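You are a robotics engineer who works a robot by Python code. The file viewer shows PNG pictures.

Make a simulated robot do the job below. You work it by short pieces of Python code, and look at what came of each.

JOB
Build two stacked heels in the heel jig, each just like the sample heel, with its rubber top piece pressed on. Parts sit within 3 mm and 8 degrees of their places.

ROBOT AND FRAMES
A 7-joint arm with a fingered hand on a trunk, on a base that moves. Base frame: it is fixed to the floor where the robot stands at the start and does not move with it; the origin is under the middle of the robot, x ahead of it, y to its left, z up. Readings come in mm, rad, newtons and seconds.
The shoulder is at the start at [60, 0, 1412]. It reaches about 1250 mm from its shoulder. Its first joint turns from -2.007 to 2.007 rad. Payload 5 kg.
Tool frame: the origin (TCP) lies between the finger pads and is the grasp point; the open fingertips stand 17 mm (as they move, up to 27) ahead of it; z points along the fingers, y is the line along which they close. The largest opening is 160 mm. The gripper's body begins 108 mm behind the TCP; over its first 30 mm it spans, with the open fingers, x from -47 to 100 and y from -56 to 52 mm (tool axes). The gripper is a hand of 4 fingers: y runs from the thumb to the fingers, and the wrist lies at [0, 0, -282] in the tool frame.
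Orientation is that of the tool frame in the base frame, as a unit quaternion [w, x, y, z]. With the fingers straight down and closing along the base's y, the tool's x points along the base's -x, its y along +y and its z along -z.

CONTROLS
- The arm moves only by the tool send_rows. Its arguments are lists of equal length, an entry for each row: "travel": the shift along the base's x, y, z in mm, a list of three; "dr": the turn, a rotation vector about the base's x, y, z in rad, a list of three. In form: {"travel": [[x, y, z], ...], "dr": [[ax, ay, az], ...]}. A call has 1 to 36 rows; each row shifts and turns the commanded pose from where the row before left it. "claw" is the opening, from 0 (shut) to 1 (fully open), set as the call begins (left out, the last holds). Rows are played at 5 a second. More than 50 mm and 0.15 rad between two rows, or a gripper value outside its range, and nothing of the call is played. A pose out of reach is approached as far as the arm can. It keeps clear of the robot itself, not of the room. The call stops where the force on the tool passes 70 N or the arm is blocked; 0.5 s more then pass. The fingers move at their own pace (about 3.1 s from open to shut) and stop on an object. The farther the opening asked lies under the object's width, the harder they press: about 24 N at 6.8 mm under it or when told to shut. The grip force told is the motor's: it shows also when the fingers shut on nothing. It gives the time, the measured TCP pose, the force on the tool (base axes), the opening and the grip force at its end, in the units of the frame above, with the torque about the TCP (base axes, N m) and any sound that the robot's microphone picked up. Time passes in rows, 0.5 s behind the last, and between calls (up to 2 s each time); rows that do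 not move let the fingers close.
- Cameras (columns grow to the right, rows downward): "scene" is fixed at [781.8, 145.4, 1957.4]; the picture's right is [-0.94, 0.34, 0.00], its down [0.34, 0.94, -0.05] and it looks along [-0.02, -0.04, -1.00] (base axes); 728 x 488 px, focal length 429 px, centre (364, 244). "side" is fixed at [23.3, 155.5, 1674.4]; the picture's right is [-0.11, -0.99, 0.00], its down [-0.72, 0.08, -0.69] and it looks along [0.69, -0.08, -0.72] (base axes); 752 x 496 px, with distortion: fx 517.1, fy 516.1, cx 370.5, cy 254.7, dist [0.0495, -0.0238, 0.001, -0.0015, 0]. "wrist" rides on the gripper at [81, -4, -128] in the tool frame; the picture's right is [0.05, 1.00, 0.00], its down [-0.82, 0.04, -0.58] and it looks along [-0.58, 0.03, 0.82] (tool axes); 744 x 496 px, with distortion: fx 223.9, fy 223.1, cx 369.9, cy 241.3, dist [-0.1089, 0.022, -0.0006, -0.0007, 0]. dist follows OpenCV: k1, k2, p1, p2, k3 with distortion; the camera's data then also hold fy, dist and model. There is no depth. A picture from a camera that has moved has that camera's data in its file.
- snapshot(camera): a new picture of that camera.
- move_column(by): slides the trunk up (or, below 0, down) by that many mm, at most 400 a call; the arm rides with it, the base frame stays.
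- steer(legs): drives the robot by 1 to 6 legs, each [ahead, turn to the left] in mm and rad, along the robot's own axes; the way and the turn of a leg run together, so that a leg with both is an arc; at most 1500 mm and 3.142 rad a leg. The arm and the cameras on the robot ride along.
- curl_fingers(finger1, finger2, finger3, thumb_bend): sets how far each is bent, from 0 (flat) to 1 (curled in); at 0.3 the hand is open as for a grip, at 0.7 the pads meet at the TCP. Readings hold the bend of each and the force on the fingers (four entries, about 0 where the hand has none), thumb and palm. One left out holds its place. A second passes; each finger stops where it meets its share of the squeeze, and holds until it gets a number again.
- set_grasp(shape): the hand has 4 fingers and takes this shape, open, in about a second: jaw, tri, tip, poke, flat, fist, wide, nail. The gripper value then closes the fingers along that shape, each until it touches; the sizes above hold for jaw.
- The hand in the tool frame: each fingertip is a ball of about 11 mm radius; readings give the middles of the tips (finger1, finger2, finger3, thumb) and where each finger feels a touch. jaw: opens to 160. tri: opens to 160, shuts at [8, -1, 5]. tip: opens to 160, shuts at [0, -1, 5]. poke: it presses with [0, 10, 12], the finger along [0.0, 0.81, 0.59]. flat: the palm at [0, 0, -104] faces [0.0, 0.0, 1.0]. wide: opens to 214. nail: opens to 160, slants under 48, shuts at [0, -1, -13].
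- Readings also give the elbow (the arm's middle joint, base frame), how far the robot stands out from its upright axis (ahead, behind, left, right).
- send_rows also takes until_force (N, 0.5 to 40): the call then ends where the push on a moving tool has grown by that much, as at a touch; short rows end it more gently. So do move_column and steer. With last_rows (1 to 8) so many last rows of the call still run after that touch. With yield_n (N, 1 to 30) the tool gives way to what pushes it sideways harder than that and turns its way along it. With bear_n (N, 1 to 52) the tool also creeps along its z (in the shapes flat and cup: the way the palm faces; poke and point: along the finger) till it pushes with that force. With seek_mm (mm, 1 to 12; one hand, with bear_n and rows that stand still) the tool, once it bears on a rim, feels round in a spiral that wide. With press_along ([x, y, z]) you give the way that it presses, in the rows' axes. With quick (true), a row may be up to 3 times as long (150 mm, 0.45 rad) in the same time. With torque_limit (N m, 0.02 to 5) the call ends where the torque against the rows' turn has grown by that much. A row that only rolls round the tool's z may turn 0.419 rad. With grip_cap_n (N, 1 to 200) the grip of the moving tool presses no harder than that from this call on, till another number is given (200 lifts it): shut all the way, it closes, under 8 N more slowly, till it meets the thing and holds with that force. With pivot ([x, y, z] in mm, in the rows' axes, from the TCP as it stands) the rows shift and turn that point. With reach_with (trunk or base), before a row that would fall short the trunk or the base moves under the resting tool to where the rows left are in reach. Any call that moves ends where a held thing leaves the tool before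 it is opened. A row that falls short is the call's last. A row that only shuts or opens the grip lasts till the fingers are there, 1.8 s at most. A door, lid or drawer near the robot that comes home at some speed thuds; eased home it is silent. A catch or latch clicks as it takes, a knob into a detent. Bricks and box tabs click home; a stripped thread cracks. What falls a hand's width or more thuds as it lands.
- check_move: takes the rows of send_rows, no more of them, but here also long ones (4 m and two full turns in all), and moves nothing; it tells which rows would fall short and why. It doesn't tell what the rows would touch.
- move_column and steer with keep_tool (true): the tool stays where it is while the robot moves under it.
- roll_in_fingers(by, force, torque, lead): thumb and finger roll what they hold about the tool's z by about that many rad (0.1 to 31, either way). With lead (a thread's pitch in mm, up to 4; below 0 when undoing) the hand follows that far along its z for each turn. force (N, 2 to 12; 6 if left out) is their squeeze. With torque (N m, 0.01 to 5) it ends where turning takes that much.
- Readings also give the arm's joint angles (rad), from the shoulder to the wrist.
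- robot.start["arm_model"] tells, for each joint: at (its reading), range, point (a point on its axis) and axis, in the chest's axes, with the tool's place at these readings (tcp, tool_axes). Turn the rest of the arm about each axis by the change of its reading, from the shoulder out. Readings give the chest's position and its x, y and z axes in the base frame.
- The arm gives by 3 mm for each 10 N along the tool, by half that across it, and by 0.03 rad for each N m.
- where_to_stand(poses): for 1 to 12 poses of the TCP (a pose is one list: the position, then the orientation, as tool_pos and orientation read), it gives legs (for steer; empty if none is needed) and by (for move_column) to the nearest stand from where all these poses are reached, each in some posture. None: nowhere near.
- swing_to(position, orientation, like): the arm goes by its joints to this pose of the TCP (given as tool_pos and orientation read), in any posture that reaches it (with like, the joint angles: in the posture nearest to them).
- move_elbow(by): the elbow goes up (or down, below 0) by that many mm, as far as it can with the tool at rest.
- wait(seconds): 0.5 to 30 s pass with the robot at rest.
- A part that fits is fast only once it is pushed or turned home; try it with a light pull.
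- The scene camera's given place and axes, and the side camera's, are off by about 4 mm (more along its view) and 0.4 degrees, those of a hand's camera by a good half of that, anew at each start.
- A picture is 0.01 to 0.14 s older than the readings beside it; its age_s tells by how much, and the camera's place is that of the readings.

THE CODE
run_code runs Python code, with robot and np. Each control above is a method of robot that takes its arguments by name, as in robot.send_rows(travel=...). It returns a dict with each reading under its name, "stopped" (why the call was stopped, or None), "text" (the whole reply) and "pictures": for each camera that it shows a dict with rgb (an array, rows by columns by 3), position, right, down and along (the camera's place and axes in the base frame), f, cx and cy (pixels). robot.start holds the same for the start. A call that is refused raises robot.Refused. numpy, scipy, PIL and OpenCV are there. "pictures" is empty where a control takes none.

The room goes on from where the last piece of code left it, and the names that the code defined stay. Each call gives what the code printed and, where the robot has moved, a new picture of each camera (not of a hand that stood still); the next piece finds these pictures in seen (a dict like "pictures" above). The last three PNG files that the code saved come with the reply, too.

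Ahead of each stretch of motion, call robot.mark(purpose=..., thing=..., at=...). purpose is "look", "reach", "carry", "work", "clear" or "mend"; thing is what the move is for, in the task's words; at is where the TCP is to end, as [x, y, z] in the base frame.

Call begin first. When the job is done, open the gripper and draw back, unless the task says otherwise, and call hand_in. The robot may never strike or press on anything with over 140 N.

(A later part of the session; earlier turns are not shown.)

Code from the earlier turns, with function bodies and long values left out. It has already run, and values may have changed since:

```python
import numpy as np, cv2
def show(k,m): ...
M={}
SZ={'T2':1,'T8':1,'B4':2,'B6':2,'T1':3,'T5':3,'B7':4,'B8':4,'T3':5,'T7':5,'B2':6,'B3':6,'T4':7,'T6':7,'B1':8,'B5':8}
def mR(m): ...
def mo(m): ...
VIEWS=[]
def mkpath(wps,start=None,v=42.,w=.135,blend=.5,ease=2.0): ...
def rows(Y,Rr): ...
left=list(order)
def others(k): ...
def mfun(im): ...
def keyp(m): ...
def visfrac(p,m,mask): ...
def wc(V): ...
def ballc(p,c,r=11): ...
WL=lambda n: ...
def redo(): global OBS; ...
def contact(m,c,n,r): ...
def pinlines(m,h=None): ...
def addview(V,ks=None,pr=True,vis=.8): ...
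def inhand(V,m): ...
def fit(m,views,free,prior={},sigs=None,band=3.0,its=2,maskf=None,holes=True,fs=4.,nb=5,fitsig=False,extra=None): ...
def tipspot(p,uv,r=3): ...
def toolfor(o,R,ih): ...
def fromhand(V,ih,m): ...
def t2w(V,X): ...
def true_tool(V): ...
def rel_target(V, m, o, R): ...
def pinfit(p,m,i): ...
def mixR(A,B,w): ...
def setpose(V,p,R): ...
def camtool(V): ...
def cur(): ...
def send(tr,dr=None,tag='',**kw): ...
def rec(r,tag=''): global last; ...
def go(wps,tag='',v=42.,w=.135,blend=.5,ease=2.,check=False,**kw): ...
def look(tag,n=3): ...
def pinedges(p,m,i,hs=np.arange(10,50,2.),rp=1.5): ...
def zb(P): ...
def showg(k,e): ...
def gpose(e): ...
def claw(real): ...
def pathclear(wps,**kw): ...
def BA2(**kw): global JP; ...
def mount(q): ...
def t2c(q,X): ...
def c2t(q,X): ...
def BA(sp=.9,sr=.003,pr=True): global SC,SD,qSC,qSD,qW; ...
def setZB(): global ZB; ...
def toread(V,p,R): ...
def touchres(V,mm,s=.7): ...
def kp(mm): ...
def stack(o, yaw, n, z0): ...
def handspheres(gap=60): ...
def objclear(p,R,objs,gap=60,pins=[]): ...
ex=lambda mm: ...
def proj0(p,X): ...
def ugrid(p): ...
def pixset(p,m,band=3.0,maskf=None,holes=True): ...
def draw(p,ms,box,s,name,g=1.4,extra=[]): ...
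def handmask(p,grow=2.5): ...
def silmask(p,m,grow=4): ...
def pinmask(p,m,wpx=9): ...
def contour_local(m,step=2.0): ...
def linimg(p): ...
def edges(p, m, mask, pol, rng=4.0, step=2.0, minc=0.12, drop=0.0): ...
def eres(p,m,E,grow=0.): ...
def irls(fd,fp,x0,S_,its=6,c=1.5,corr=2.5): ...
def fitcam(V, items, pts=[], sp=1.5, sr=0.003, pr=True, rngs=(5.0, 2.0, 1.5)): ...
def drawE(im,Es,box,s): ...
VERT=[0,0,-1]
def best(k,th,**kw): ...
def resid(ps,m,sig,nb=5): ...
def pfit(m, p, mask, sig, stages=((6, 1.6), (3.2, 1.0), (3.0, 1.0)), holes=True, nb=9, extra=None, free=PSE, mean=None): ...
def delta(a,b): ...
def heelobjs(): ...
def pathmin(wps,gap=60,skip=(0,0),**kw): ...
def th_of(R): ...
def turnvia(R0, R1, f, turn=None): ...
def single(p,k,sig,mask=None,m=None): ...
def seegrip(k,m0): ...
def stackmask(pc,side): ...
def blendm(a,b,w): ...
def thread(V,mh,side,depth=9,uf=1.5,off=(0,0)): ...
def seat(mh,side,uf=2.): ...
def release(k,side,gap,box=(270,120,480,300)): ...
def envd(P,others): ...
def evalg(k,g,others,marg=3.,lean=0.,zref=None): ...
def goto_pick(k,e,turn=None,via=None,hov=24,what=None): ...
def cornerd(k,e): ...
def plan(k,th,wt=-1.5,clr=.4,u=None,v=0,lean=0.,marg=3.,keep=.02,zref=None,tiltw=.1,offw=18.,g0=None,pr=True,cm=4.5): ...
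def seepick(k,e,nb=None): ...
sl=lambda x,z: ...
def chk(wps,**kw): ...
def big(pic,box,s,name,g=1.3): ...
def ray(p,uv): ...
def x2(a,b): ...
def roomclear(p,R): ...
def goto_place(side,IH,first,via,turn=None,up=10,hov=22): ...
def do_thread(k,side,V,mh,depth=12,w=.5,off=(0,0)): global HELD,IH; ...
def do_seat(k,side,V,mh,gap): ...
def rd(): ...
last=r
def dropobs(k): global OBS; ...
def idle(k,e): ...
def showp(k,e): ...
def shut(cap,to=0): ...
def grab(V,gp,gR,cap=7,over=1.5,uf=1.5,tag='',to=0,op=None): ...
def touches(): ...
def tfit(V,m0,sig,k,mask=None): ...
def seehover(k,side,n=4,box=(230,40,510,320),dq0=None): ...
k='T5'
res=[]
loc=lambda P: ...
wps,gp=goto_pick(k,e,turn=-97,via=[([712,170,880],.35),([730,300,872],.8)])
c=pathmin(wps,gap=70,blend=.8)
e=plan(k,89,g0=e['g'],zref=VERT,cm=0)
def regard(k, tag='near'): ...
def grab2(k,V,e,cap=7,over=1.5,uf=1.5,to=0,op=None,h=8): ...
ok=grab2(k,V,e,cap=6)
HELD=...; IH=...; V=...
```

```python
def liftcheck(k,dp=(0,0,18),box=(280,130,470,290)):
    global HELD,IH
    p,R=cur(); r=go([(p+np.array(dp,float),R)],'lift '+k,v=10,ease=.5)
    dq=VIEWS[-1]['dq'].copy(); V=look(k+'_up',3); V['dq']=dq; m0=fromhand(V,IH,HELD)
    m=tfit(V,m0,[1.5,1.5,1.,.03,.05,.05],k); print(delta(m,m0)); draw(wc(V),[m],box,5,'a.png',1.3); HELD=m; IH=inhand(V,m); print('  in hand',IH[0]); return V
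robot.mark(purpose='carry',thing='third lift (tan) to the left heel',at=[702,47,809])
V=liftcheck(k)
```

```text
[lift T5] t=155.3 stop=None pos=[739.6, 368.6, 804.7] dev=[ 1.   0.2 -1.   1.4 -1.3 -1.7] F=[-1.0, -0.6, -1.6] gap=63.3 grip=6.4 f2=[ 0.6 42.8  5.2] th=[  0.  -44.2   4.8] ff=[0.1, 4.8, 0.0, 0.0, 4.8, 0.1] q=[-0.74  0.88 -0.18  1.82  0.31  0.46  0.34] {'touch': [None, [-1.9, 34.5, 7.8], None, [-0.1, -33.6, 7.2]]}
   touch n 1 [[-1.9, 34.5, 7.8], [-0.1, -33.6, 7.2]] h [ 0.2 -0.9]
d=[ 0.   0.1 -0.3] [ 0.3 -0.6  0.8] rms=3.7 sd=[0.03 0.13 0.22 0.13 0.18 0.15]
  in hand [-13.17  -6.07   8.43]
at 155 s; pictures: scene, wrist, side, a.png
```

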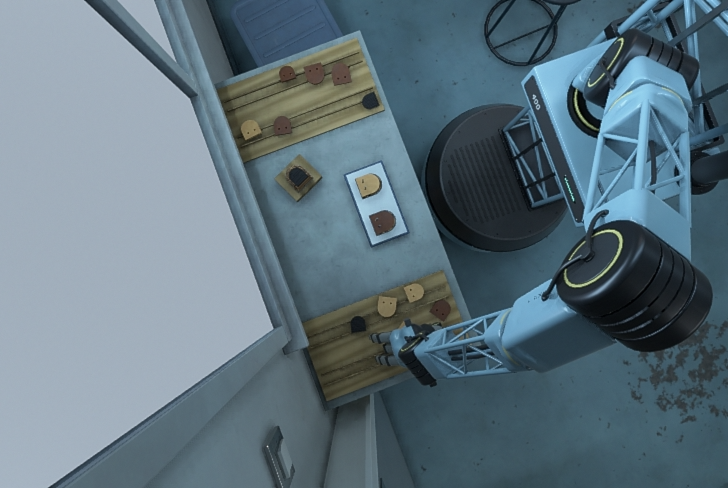

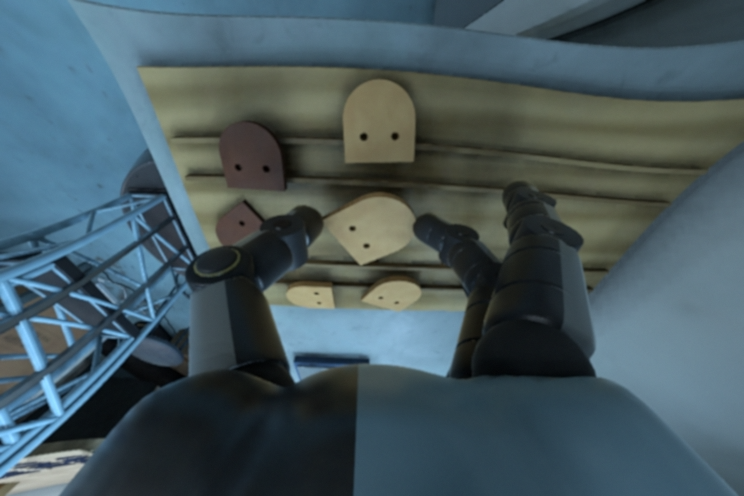

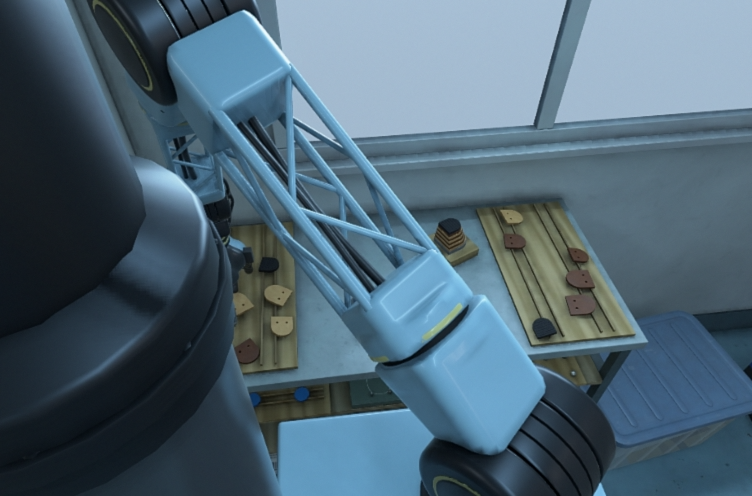

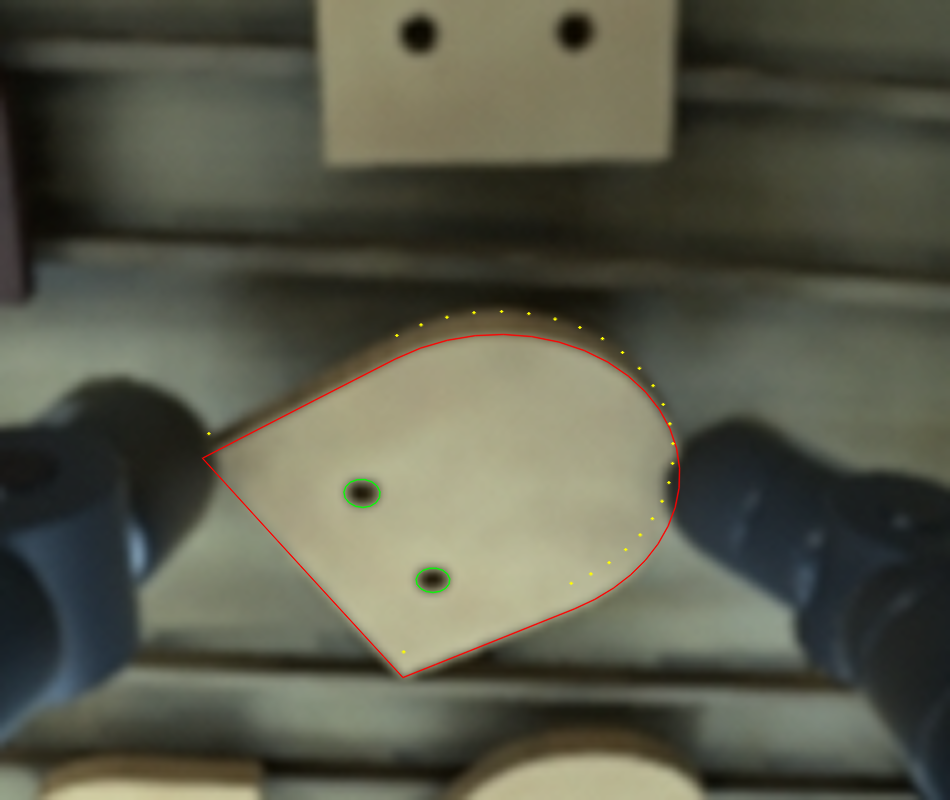

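```python
wps,hp=goto_place('L',IH,[],[([735,330,850],.12),([720,230,878],.5),([706,120,884],.88)],turn=147)
c=pathmin(wps,gap=68,blend=.7); chk(wps,blend=.7)
r=go(wps,'carry T5',blend=.7); left.remove(k)
V,mh=seehover(k,'L')
```

```text
hover [704.   45.7 860.1] -122.4 [ 0.05  0.11 -0.99]
rows 22 sample 144.0 heels [267. 266. 251. 232.  35.  35.  30.  27.] 35.0 room 100.0
22 every row is in reach
fingertips at the last pose, as now bent (base frame): [[606.0, 73.0, 854.0], [669.0, 69.0, 855.0], [640.0, 122.0, 861.0], [742.0, 23.0, 855.0]]
[carry T5] t=160.0 stop=None pos=[706.0, 45.0, 859.7] dev=[ 2.  -0.7 -0.4  4.5 -2.9 -2.7] F=[0.1, -0.8, -0.1] gap=62.9 grip=6.1 f2=[ 0.6 42.8  5.2] th=[  0.  -44.2   4.8] ff=[0.0, 4.8, 0.0, 0.0, 4.5, 0.1] q=[ 0.4   0.7   0.49  2.25 -0.77  0.28 -1.85] {'touch': [None, [-1.0, 32.5, 8.2], None, [0.0, -34.3, 8.3]]}
dq [ 1.33 -1.27 -0.12 -0.26  0.03 -0.04  0.28] +- [0.57 0.48 0.38 1.94 2.58 0.81] rms 0.35 [194]
   touch n 2 [[-1.4, 33.5, 8.0], [-0.0, -34.0, 7.8]] h [ 0.6 -0.7]
held d=[ 0.3  0.3 -0.8] [ 0.1 -0.3  0.3] rms=4.5 sd=[0.09 0.13 0.19 0.19 0.24 0.23]
held x=718.9 y=53.0 z=851.9 W=53.5 L=58.7 a=15.8 t=5.9 yaw=-178.9 pit=-0.2 rol=0.2 e=1.00 rms=4.5 [0.4 0.5]
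at 160 s; pictures: scene, wrist, side, a.png
```

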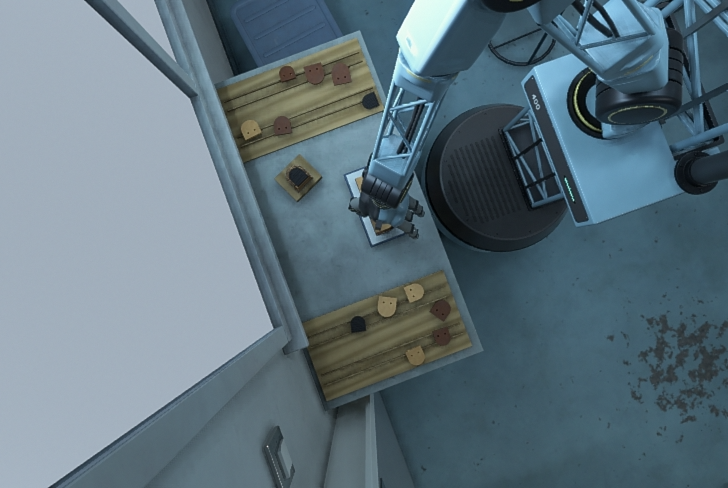

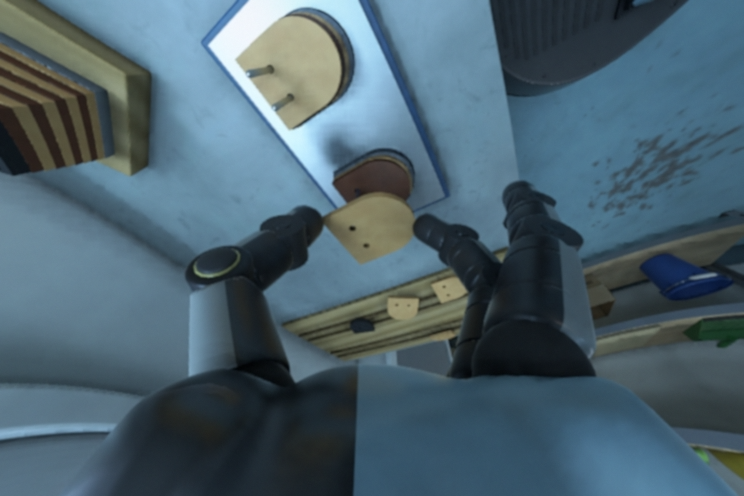

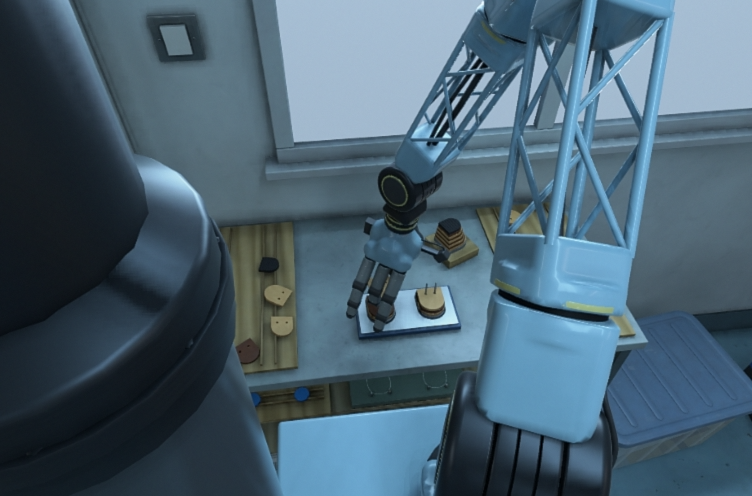

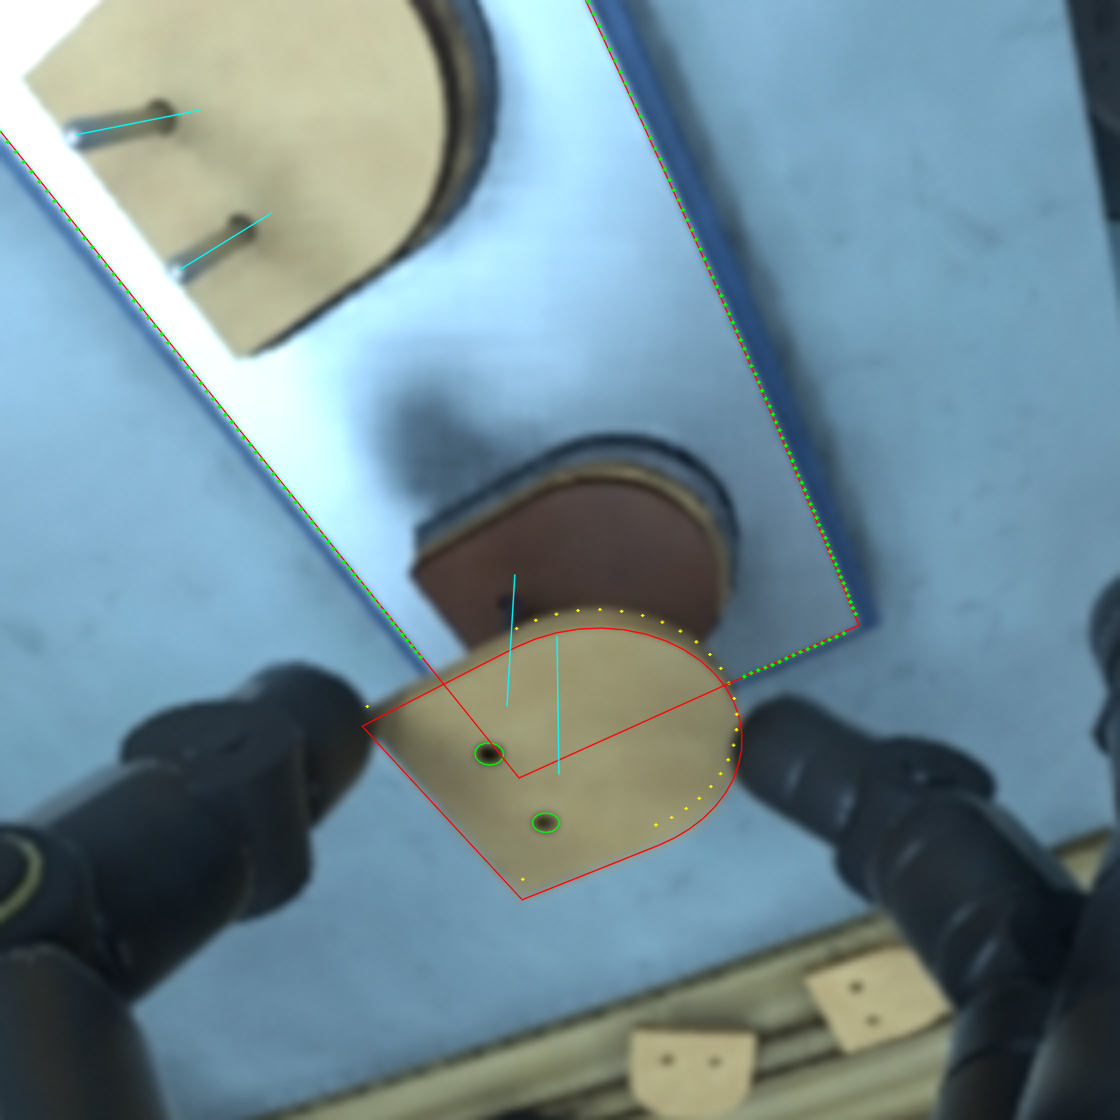

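```python
V,mh,r=do_thread(k,'L',V,mh,w=.4)
```

```text
use x=718.7 y=52.8 z=852.5 W=53.5 L=58.7 a=15.8 t=5.9 yaw=-179.0 pit=-0.0 rol=0.0 e=1.00 rms=3.7 [0.4 0.5]
   corr [-2.1  1.6 -7.4] [ 0. -0.  0.]
[thread] t=162.3 stop=None pos=[702.0, 45.8, 837.2] dev=[-0.6 -1.1 -0.7  0.2 -1.9 -0.3] F=[0.0, 0.3, 0.7] gap=62.9 grip=6.0 f2=[-0.2 40.9  6.4] th=[  0.  -44.2   4.8] ff=[0.0, 4.7, 0.2, 0.0, 4.6, 0.1] q=[ 0.34  0.72  0.43  2.25 -0.8   0.23 -1.82] {'touch': [None, [-0.4, 33.5, 8.1], None, [-0.4, -33.6, 7.9]]}
   bottom is 12.2 below the pin tips
dq [ 0.41 -0.74  0.57 -1.39  0.56 -1.78  0.22] +- [0.51 0.44 0.47 1.98 2.61 0.82] rms 0.39 [171]
   touch n 3 [[-1.1, 33.5, 8.0], [-0.2, -33.8, 7.8]] h [ 0.7 -0.6]
held d=[ 0.2  0.6 -0.7] [ 1.  -0.3  0.4] rms=5.4 sd=[0.11 0.15 0.22 0.21 0.25 0.22]
held x=715.6 y=54.7 z=830.2 W=53.5 L=58.7 a=15.8 t=5.9 yaw=-178.1 pit=-0.2 rol=0.5 e=1.00 rms=5.4 [0.4 0.5]
at 162 s; pictures: scene, wrist, side, a.png
```

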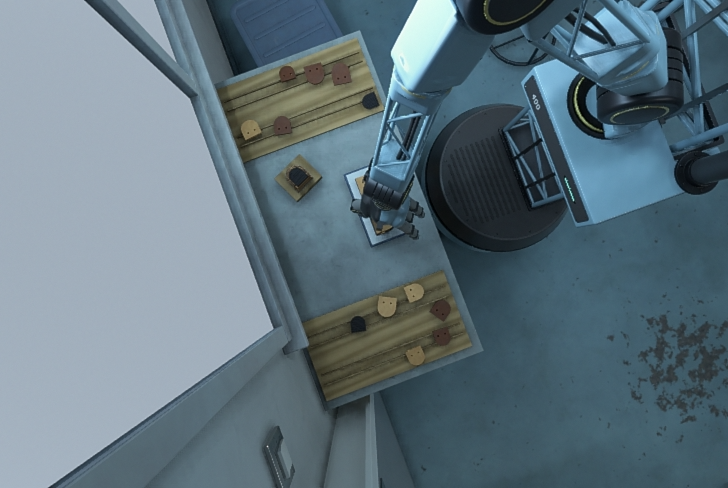

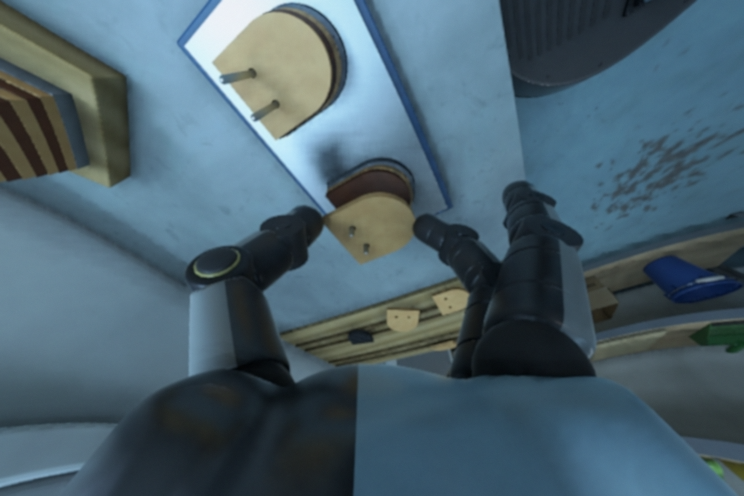

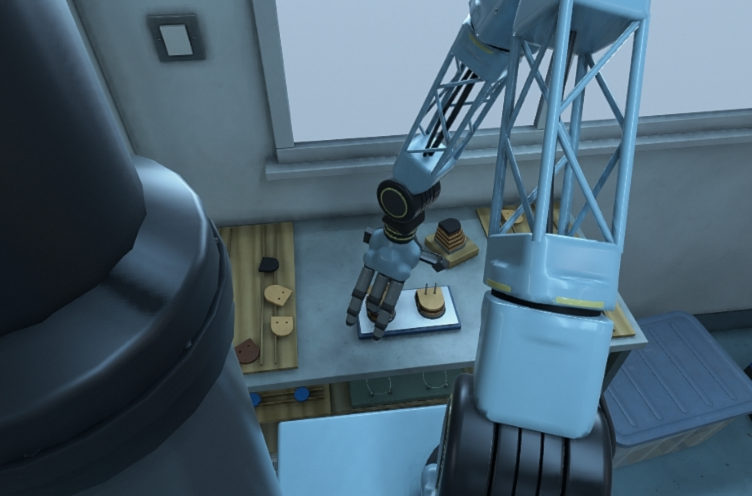

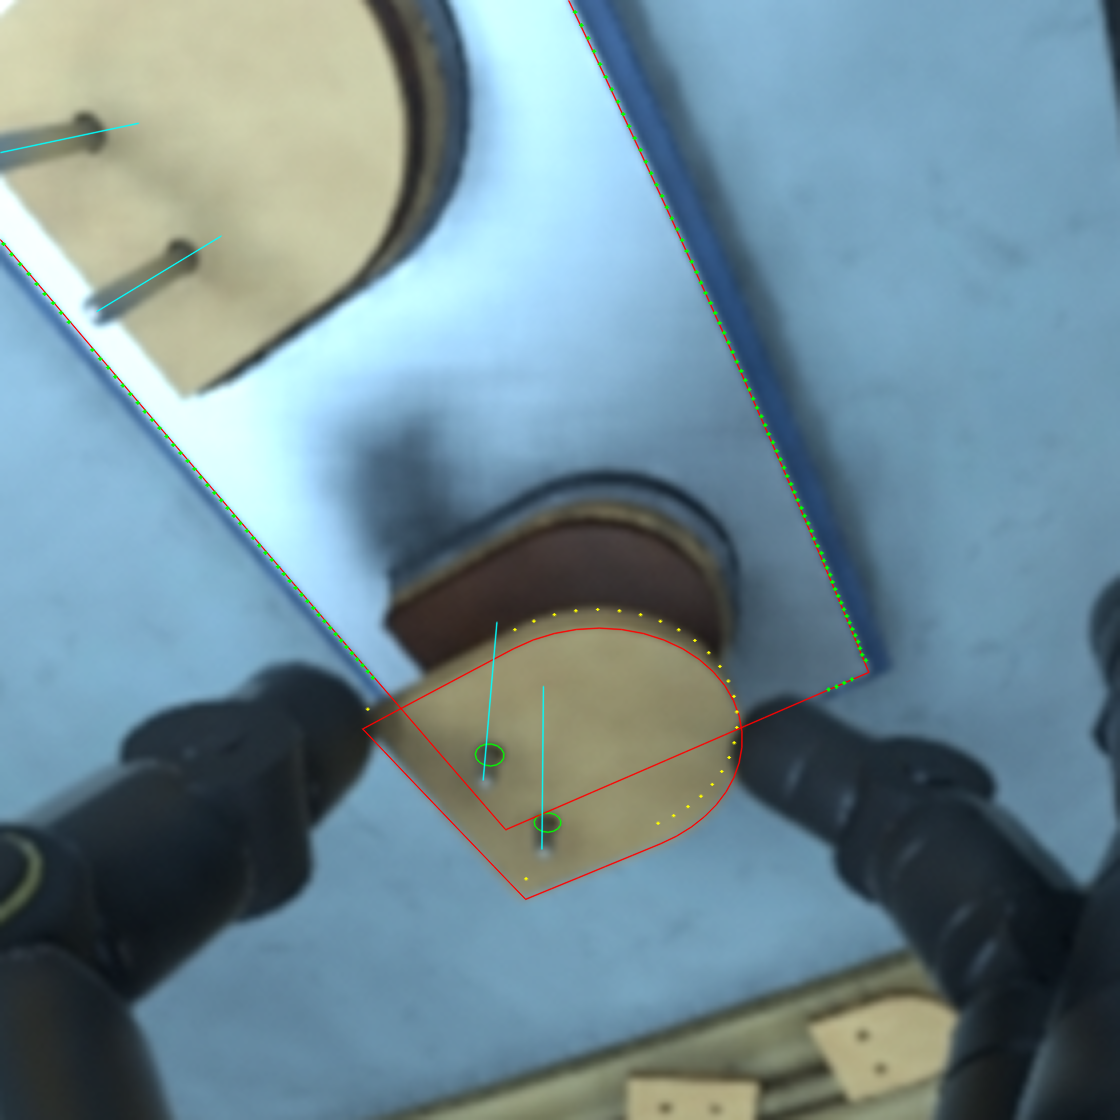

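```python
out=do_seat(k,'L',V,mh,79)
for k_,th in (('B7',-89),('B7',90),('B8',91),('B8',-87),('B7',176),('B7',-4),('B8',173),('B8',-7)):
    e=best(k_,th,zref=VERT)
```

```text
[seat] t=164.6 stop=stopped in row 9: the force on the tool changed by as much a pos=[703.6, 47.2, 810.0] dev=[ 1.3  0.9 -0.  -1.3 -1.3 -1.5] F=[-0.7, 0.0, 0.9] gap=62.9 grip=6.3 f2=[-0.2 41.8  6.2] th=[  0.  -44.2   4.8] ff=[0.1, 5.0, 0.0, 0.0, 5.2, 0.0] q=[ 0.27  0.77  0.35  2.24 -0.83  0.17 -1.78] {'touch': [None, [-0.9, 33.6, 8.9], None, [0.0, -33.8, 6.5]]}
   2.1 over the seat
[open] t=166.1 stop=None pos=[703.6, 47.2, 809.7] dev=[ 0.9  0.7 -0.3 -0.9 -0.9 -1. ] F=[0.6, 0.1, -0.2] gap=74.4 grip=0.0 f2=[-0.3 48.3  6.8] th=[  0.3 -49.7   3.4] ff=[0.1, 0.1, 0.0, 0.0, 0.0, 0.1] q=[ 0.27  0.77  0.35  2.24 -0.83  0.17 -1.78] {'mean force': [-0.12, 0.06, 0.39]}
dq [ 1.45 -0.37  0.53 -1.6  -0.62 -1.12  0.17] +- [0.45 0.38 0.47 2.04 2.78 0.84] rms 0.69 [140]
placed d=[-0.1 -0.6  1.3] [ 0.3 -2.2 -1.1] rms=4.7 sd=[0.11 0.21 0.31 0.33 0.41 0.41]
B7 cost 1.6 th -88 jig 7 uvw [7.6 0.6 0.2] dir [96.  1.] ang [8. 8.] w [-0.2  0.3] off 2 gap 51.7 {'board': 0.6, 'B8': 0.9, 'B5': 0.8} {}
      idle {'B8': -5.5, 'rail': 4.9, 'board': 4.0} tcp [ 739.5 -407.4  787.7] z [-0.01 -0.   -1.  ]
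B7 cost 1.6 th 89 jig 184 uvw [5.3 3.1 0.7] dir [-87.   1.] ang [5. 6.] w [0.6 0.7] off 4 gap 51.4 {'board': 0.0, 'rail': 0.5, 'B8': 0.9, 'B5': 0.8} {}
      idle {'B5': -1.3, 'rail': 4.9} tcp [ 739.7 -409.6  788.3] z [ 0.04 -0.   -1.  ]
B8 cost 5.1 th 91 jig 8 uvw [14.9 -2.4  1.8] dir [97.  0.] ang [10. 14.] w [0.9 2.5] off 4 gap 51.3 {'board': -0.0, 'rail': 0.4, 'B7': 0.9} {}
      idle {'B7': -6.8, 'B5': 4.5, 'rail': 2.5} tcp [ 670.9 -382.8  787.7] z [ 0.02  0.   -1.  ]
B8 cost 4.7 th -87 jig 191 uvw [12.8  0.5  1.4] dir [-80.   1.] ang [ 8. 15.] w [1.1 1.6] off 2 gap 51.9 {'board': -0.0, 'rail': 0.7, 'B7': 0.9} {}
      idle {'rail': -0.6, 'board': 3.4} tcp [ 670.5 -381.2  787. ] z [-0.01 -0.   -1.  ]
B7 cost 0.4 th 176 jig -89 uvw [14.3  0.3 -0.3] dir [0. 0.] ang [0. 0.] w [-1.2  0.3] off 0 gap 56.0 {'board': 0.0} {}
      idle {'rail': -1.5, 'board': 4.0} tcp [ 739.8 -402.6  787.2] z [ 0.    0.01 -1.  ]
B7 cost 0.3 th -3 jig 92 uvw [12.6  0.2 -0.4] dir [-179.    1.] ang [0. 0.] w [-0.9 -0.1] off 0 gap 56.0 {'board': 0.1} {}
      idle {'board': 3.6} tcp [ 739.9 -403.1  787.2] z [-0.   -0.01 -1.  ]
B8 cost 37.2 th 162 jig 80 uvw [13.7  7.8  4.5] dir [169.   5.] ang [46. 20.] w [6.5 2.4] off 8 gap 54.5 {'board': -0.2, 'rail': 0.3} {}
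      idle {'rail': -7.2, 'board': -2.4} tcp [ 678.5 -381.3  790.5] z [-0.03 -0.08 -1.  ]
B8 cost 43.2 th -1 jig -83 uvw [12.6 16.8  2.6] dir [ 5. -7.] ang [33. 46.] w [-2.3  7.9] off 14 gap 47.5 {'board': -0.2, 'rail': 0.3} {}
      idle {} tcp [ 687.3 -381.   788.8] z [-0.   -0.06 -1.  ]
at 166 s; pictures: scene, wrist, side, a.png
```

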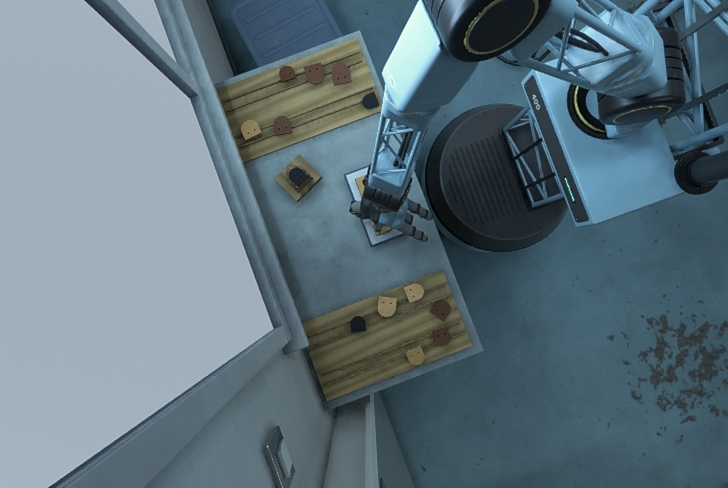

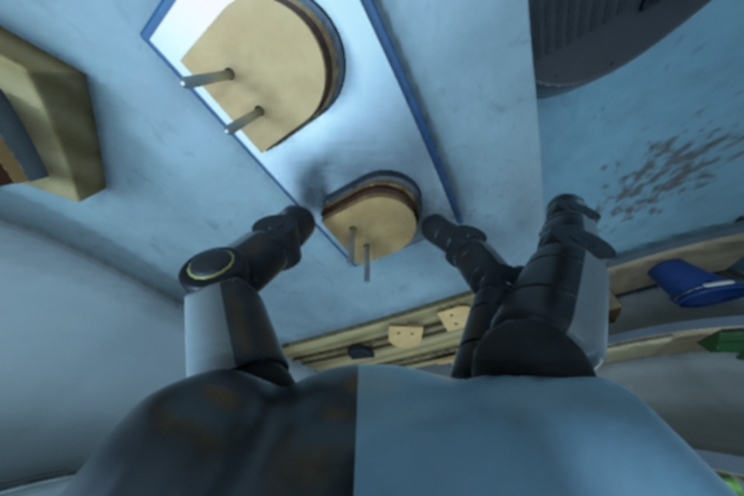

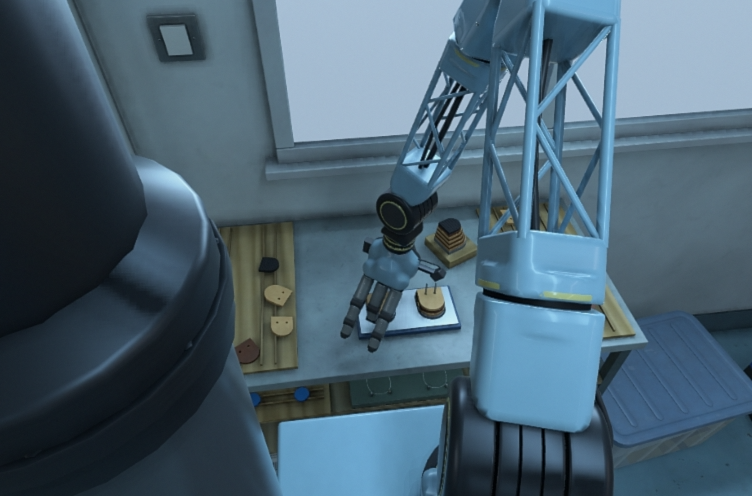

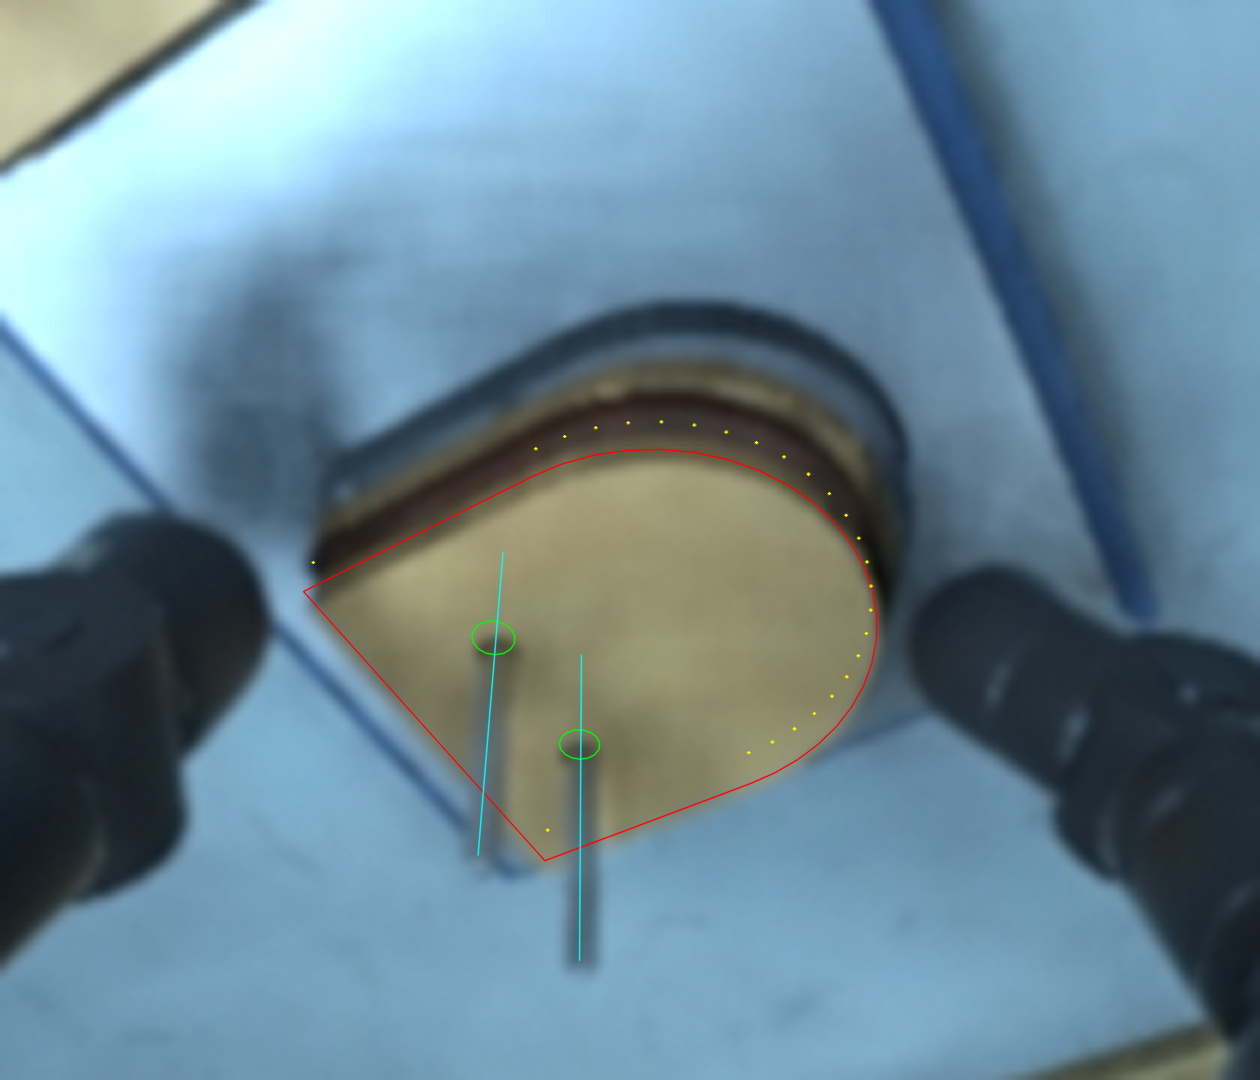

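```python
k='B7'; e=plan(k,176,v=0,zref=VERT)
wps,gp=goto_pick(k,e,turn=-62,via=[([705,-100,882],.35),([725,-280,876],.8)]); chk(wps); c=pathmin(wps,gap=76,blend=.8); print(c.round().T)
assert c[:,0].min()>15 and c[3:,1].min()>12
robot.mark(purpose='reach',thing='fourth lift (brown) for the right heel',at=gp.round().tolist())
r=go(wps,'to B7',blend=.8)
mb=M['B3']; 
V=look('B7',3); VIEWS.pop(); pc=wc(V); V['dq']=np.zeros(6)
draw(pc,[M[a] for a in left],(200,40,660,320),3,'b.png',1.3);
```

```text
B7 cost 0.4 th 176 jig -89 uvw [14.3  0.3 -0.3] dir [0. 0.] ang [0. 0.] w [-1.2  0.3] off 0 gap 56.0 {'board': 0.0} {}
      idle {'rail': -1.5, 'board': 4.0} tcp [ 739.8 -402.6  787.2] z [ 0.    0.01 -1.  ]
rows 16 sample 103.0 heels [ -2.   5.  21.  39. 168. 186. 185. 183.] 23.0 room 179.0
16 every row is in reach
fingertips at the last pose, as now bent (base frame): [[717.0, -277.0, 826.0], [743.0, -354.0, 806.0], [777.0, -282.0, 826.0], [736.0, -452.0, 807.0]]
rows 16 sample 98.0 heels [  4.   9.  27.  38. 168. 186. 185. 183.] 25.0 room 179.0
[[133. 134. 137. 127. 107.  98. 104. 121. 139. 142. 122. 112. 116. 128. 137. 133. 131.]
 [  4.   9.  27.  38.  25.  37.  44.  48.  52.  47.  67. 100. 138. 168. 186. 185. 183.]
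 [207. 204. 198. 197. 201. 206. 211. 213. 211. 209. 205. 199. 193. 187. 181. 179. 179.]]
[to B7] t=169.9 stop=None pos=[740.1, -406.1, 809.7] dev=[ 0.3 -3.3 -1.5 -4.   0.4 10.2] F=[0.1, -0.2, -0.6] gap=74.5 grip=0.1 f2=[-0.3 48.3  6.8] th=[  0.3 -49.7   3.4] ff=[0.1, 0.0, 0.0, 0.0, 0.1, 0.0] q=[ 0.89  0.92  0.33  1.75 -0.5   0.56 -1.77] {}
at 170 s; pictures: scene, wrist, side, b.png
```

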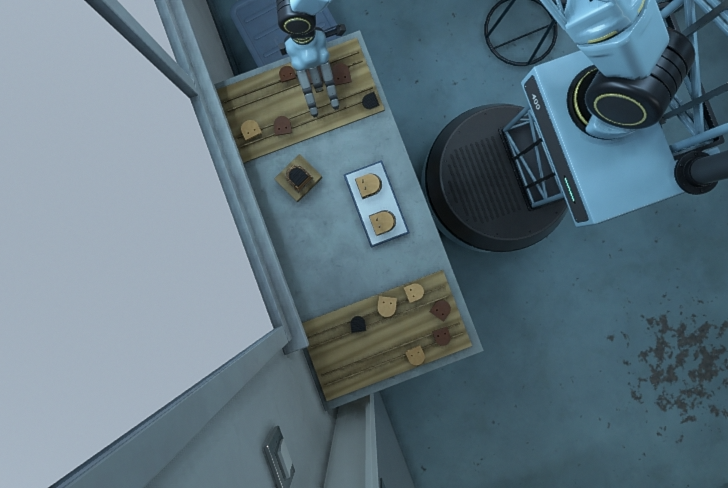

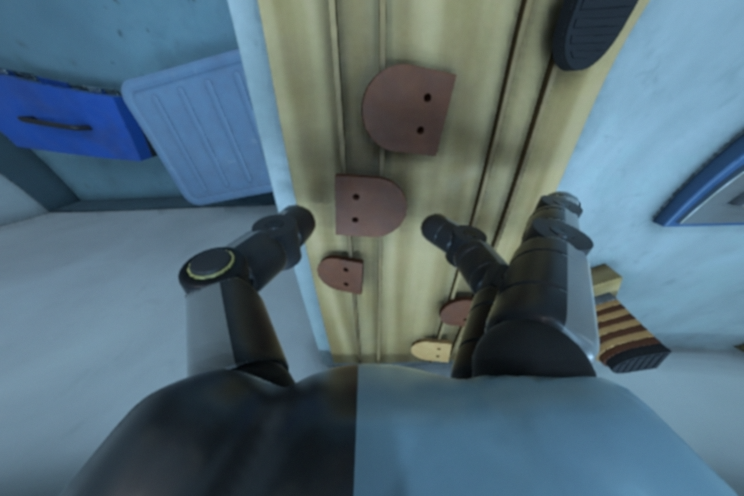

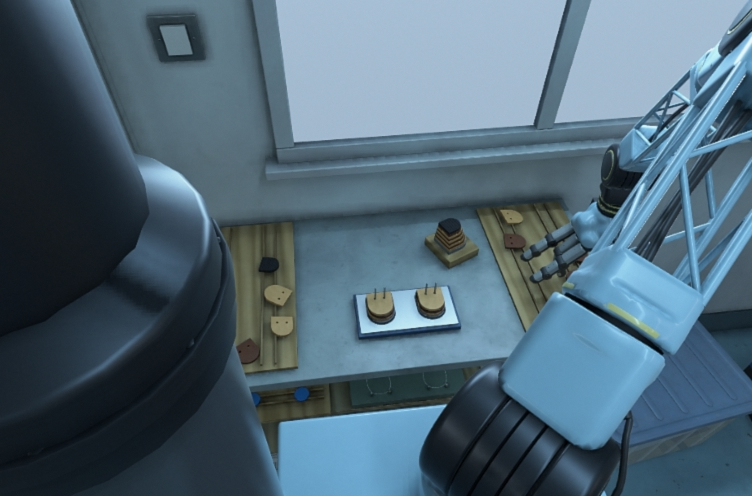

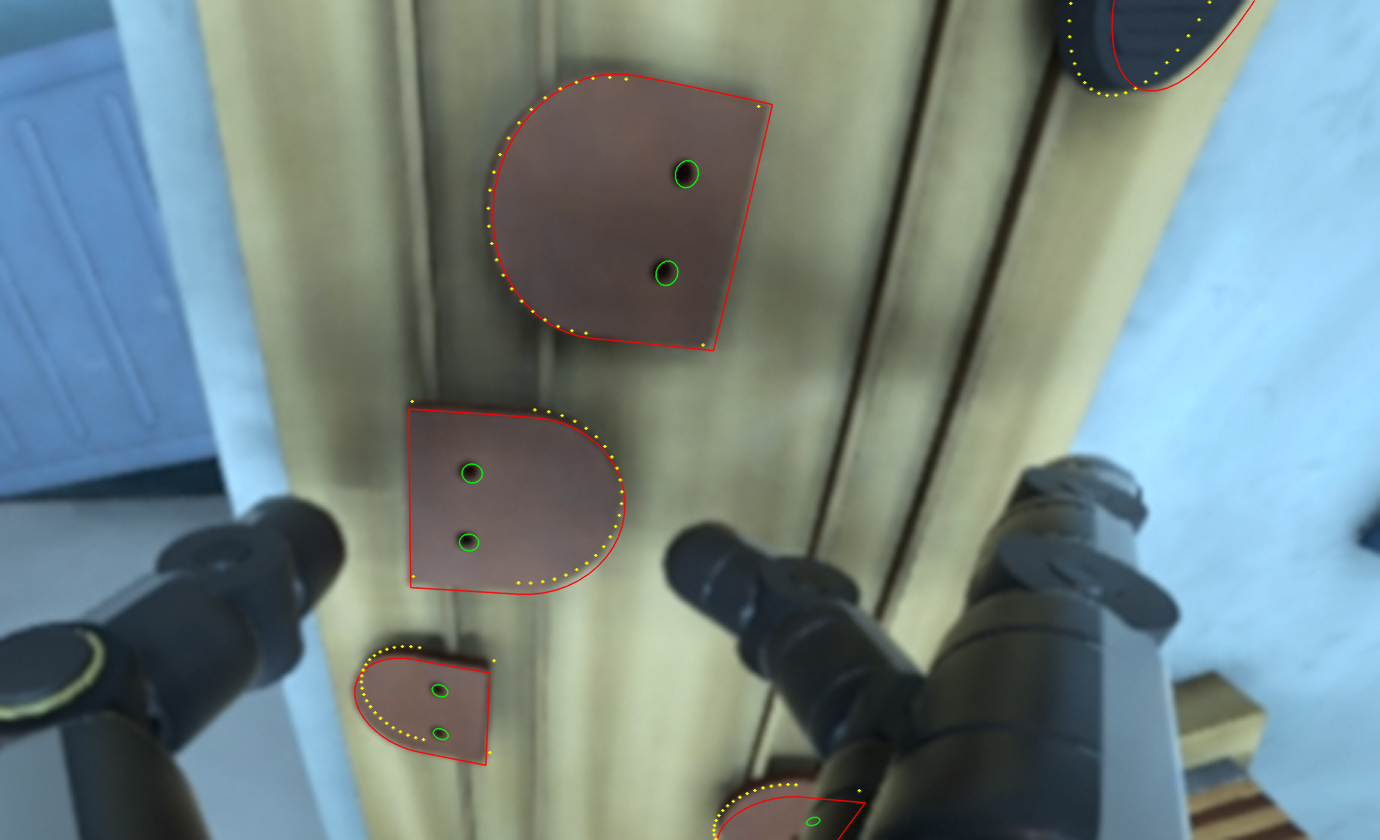

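```python
V=seepick(k,e); e=plan(k,176,g0=e['g'],zref=VERT); gp,gR=gpose(e)
ok=grab(V,gp,gR,cap=7,tag=k,op=e['gap']+8)
if ok: V,HELD,IH=seegrip(k,M[k])
```

```text
B7 d=[-0.5 -0.7 -0.6] [0.1 0.1 1. ] rms=2.3 sd=[0.23 0.06 0.47 0.19 0.39 0.47]
jig shift [-0.01 -0.03 -0.03]
dq [ 0.3   0.5   0.44  0.51 -0.36  0.39] mount [ 0.37  0.97 -0.9 ]
ZB 768.7 B2 774.7
B7 cost 0.4 th 176 jig -89 uvw [15.2  0.1 -0.3] dir [0. 0.] ang [1. 1.] w [-1.2  0.4] off 0 gap 56.0 {'board': 0.0} {}
      idle {'rail': -1.7, 'board': 3.8} tcp [ 739.9 -402.7  787.1] z [ 0.    0.01 -1.  ]
[down B7] t=171.8 stop=stopped in row 5: the force on the tool changed by as much a pos=[739.8, -401.3, 787.6] dev=[ 0.2  2.   0.  -2.   0.  -5.4] F=[0.3, -0.1, 1.1] gap=60.6 grip=0.0 f2=[ 0.3 39.5  5.6] th=[ -0.1 -43.6   4. ] ff=[0.0, 0.2, 0.0, 0.1, 0.6, 0.0] q=[ 0.87  0.95  0.31  1.75 -0.51  0.52 -1.74] {'touch': [None, None, None, [-1.5, -47.7, 18.2]]}
   stopped 0.9 mm over the plan
[close] t=172.5 stop=None pos=[738.3, -400.5, 787.2] dev=[-1.3  2.2 -0.4 -1.4  0.  -3.7] F=[-1.1, 1.1, 1.5] gap=53.5 grip=7.0 f2=[ 0.3 37.1  6.8] th=[ -0.4 -39.6   3.4] ff=[0.0, 1.5, 0.1, 0.1, 2.1, 0.1] q=[ 0.87  0.95  0.3   1.75 -0.51  0.52 -1.74] {'mean force': [0.03, -0.15, 0.82], 'touch': [None, [-0.1, 29.3, 8.2], None, [-0.8, -35.1, 10.9]]}
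   idle [[30.0, 126.0, -16.0], [-30.0, 123.0, -13.0]]
   touch angles [14, 33]
B7 d=[0.4 1.6 0.1] [-1.  -0.4  0.5] rms=2.7 sd=[0.24 0.07 0.43 0.22 0.36 0.48]
   in hand [ -1.38 -12.26   5.51] touch in part [array([41.5,  2.1, -2.9]), array([-22.9,   0.2,  -5.3])]
at 172 s; pictures: scene, wrist, side, a.png
```

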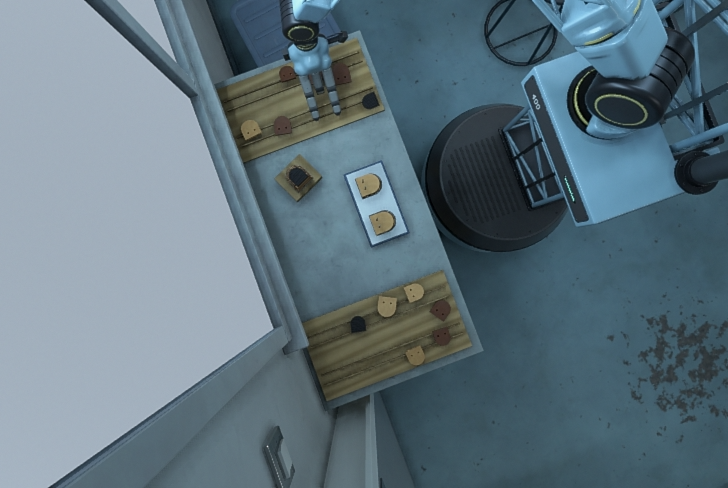

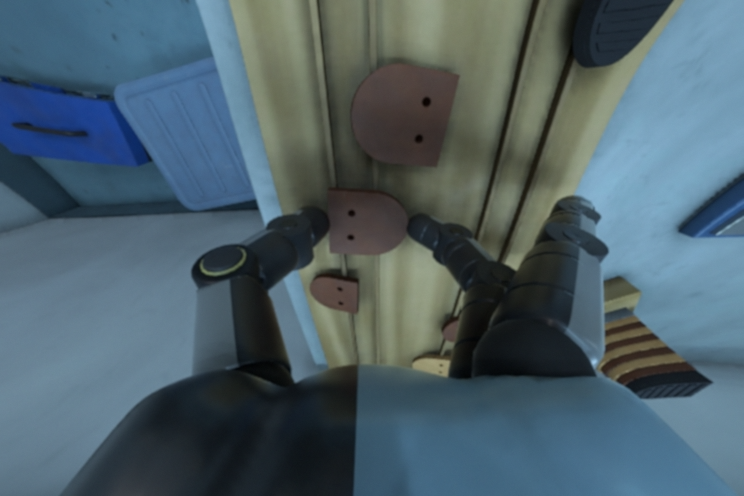

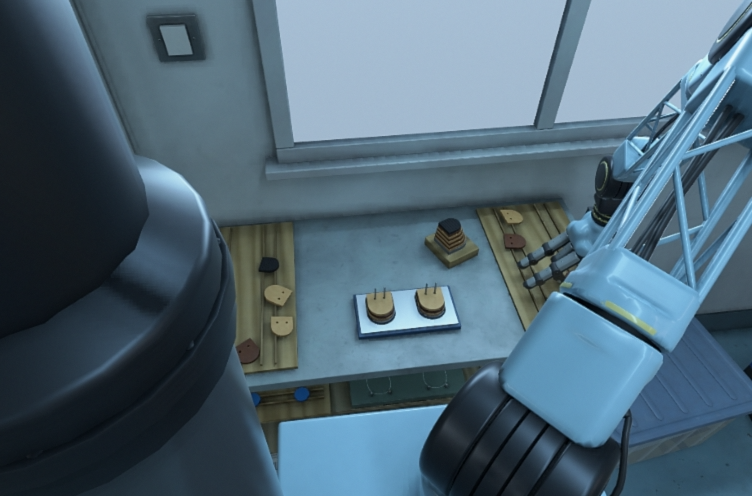

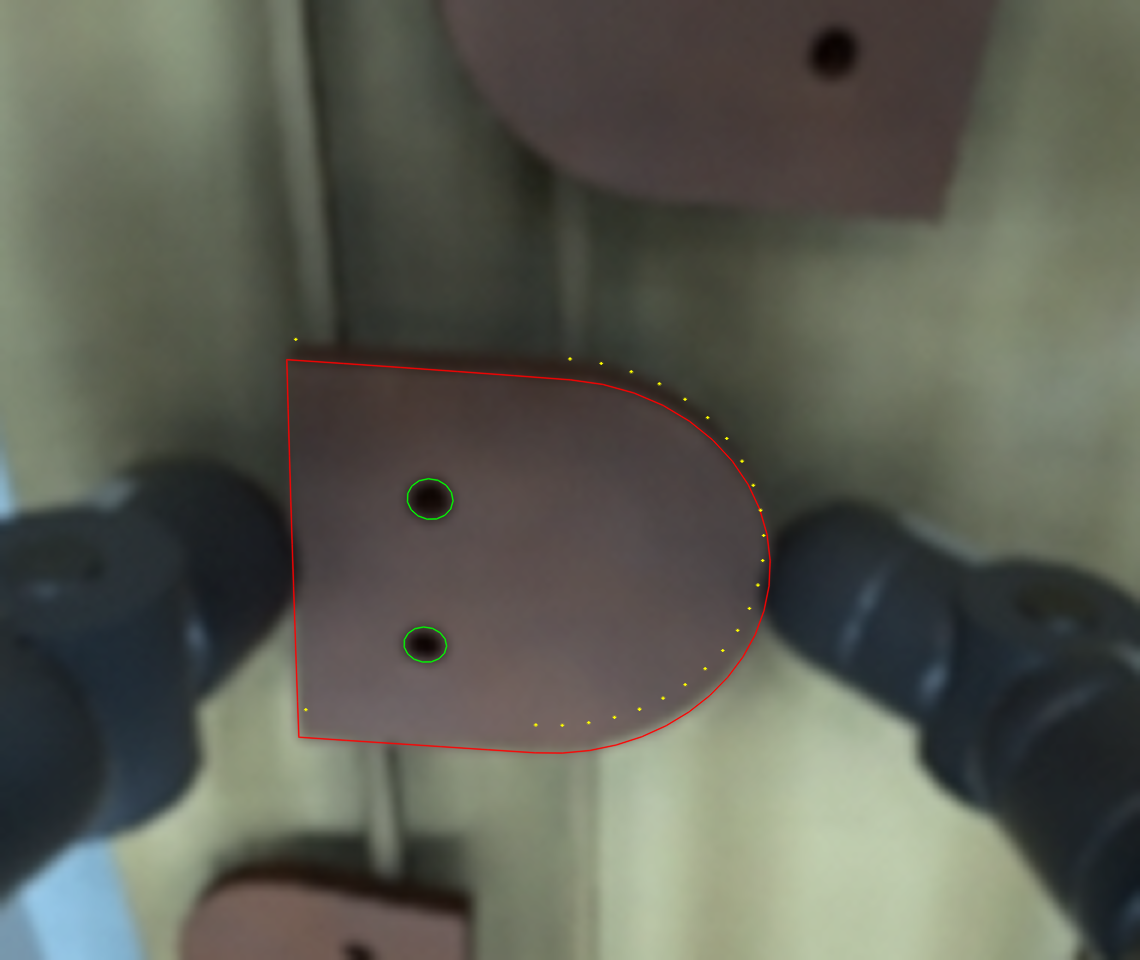

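```python
def carry(k,side,wps,blend=.6,pre=0):
    Y,Rr=mkpath(wps,None,42,.135,blend,2.); tr,dr=rows(Y,Rr); tr=[[0,0,0]]*pre+tr; dr=[[0,0,0]]*pre+dr
    assert len(tr)<=36
    c=robot.check_move(travel=tr,dr=dr); assert 'every row is in reach' in c['text'],c['text']
    r=send(tr,dr,'carry '+k); left.remove(k); return r
wps,hp=goto_place('R',IH,[(0,0,26)],[([728,-330,860],.2),([708,-190,884],.65)],turn=95)
c=pathmin(wps,gap=56,blend=.6); assert c[:,0].min()>15 and c[:,1].min()>12
robot.mark(purpose='carry',thing='fourth lift (brown) to the right heel',at=[705,-55,813])
r=carry(k,'R',wps,pre=1)
V,mh=seehover(k,'R')
```

```text
hover [705.2 -56.5 858.6] -88.0 [ 0.01 -0.   -1.  ]
rows 16 sample 90.0 heels [178. 178. 174. 152.  51.  36.  26.  22.] 51.0 room 180.0
[carry B7] t=176.4 stop=None pos=[705.6, -54.4, 858.5] dev=[ 0.4  2.1 -0.1  5.  -0.4 -8.7] F=[-0.8, 1.0, -0.2] gap=51.3 grip=7.5 f2=[-0.2 36.2  5.8] th=[  0.2 -39.1   3.5] ff=[0.1, 6.5, 0.1, 0.1, 6.5, 0.1] q=[ 0.63  0.75  0.62  2.21 -1.    0.48 -2.38] {'touch': [None, [1.6, 26.8, 5.9], None, [0.2, -29.3, 5.7]]}
dq [ 1.3   0.24  0.91 -1.54 -0.83 -2.27  0.04] +- [0.61 0.61 0.77 2.25 2.71 0.75] rms 0.56 [181]
   touch n 1 [[1.6, 26.8, 5.9], [0.2, -29.3, 5.7]] h [-0.5 -0.4]
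held d=[0.3 0.1 0.2] [0.2 0.4 0.3] rms=3.6 sd=[0.04 0.11 0.2  0.09 0.23 0.25]
held x=719.8 y=-53.7 z=854.1 W=51.3 L=56.0 a=15.8 t=5.9 yaw=-179.3 pit=0.5 rol=0.3 e=1.00 rms=3.6 [0.4 0.5]
at 176 s; pictures: scene, wrist, side, a.png
```

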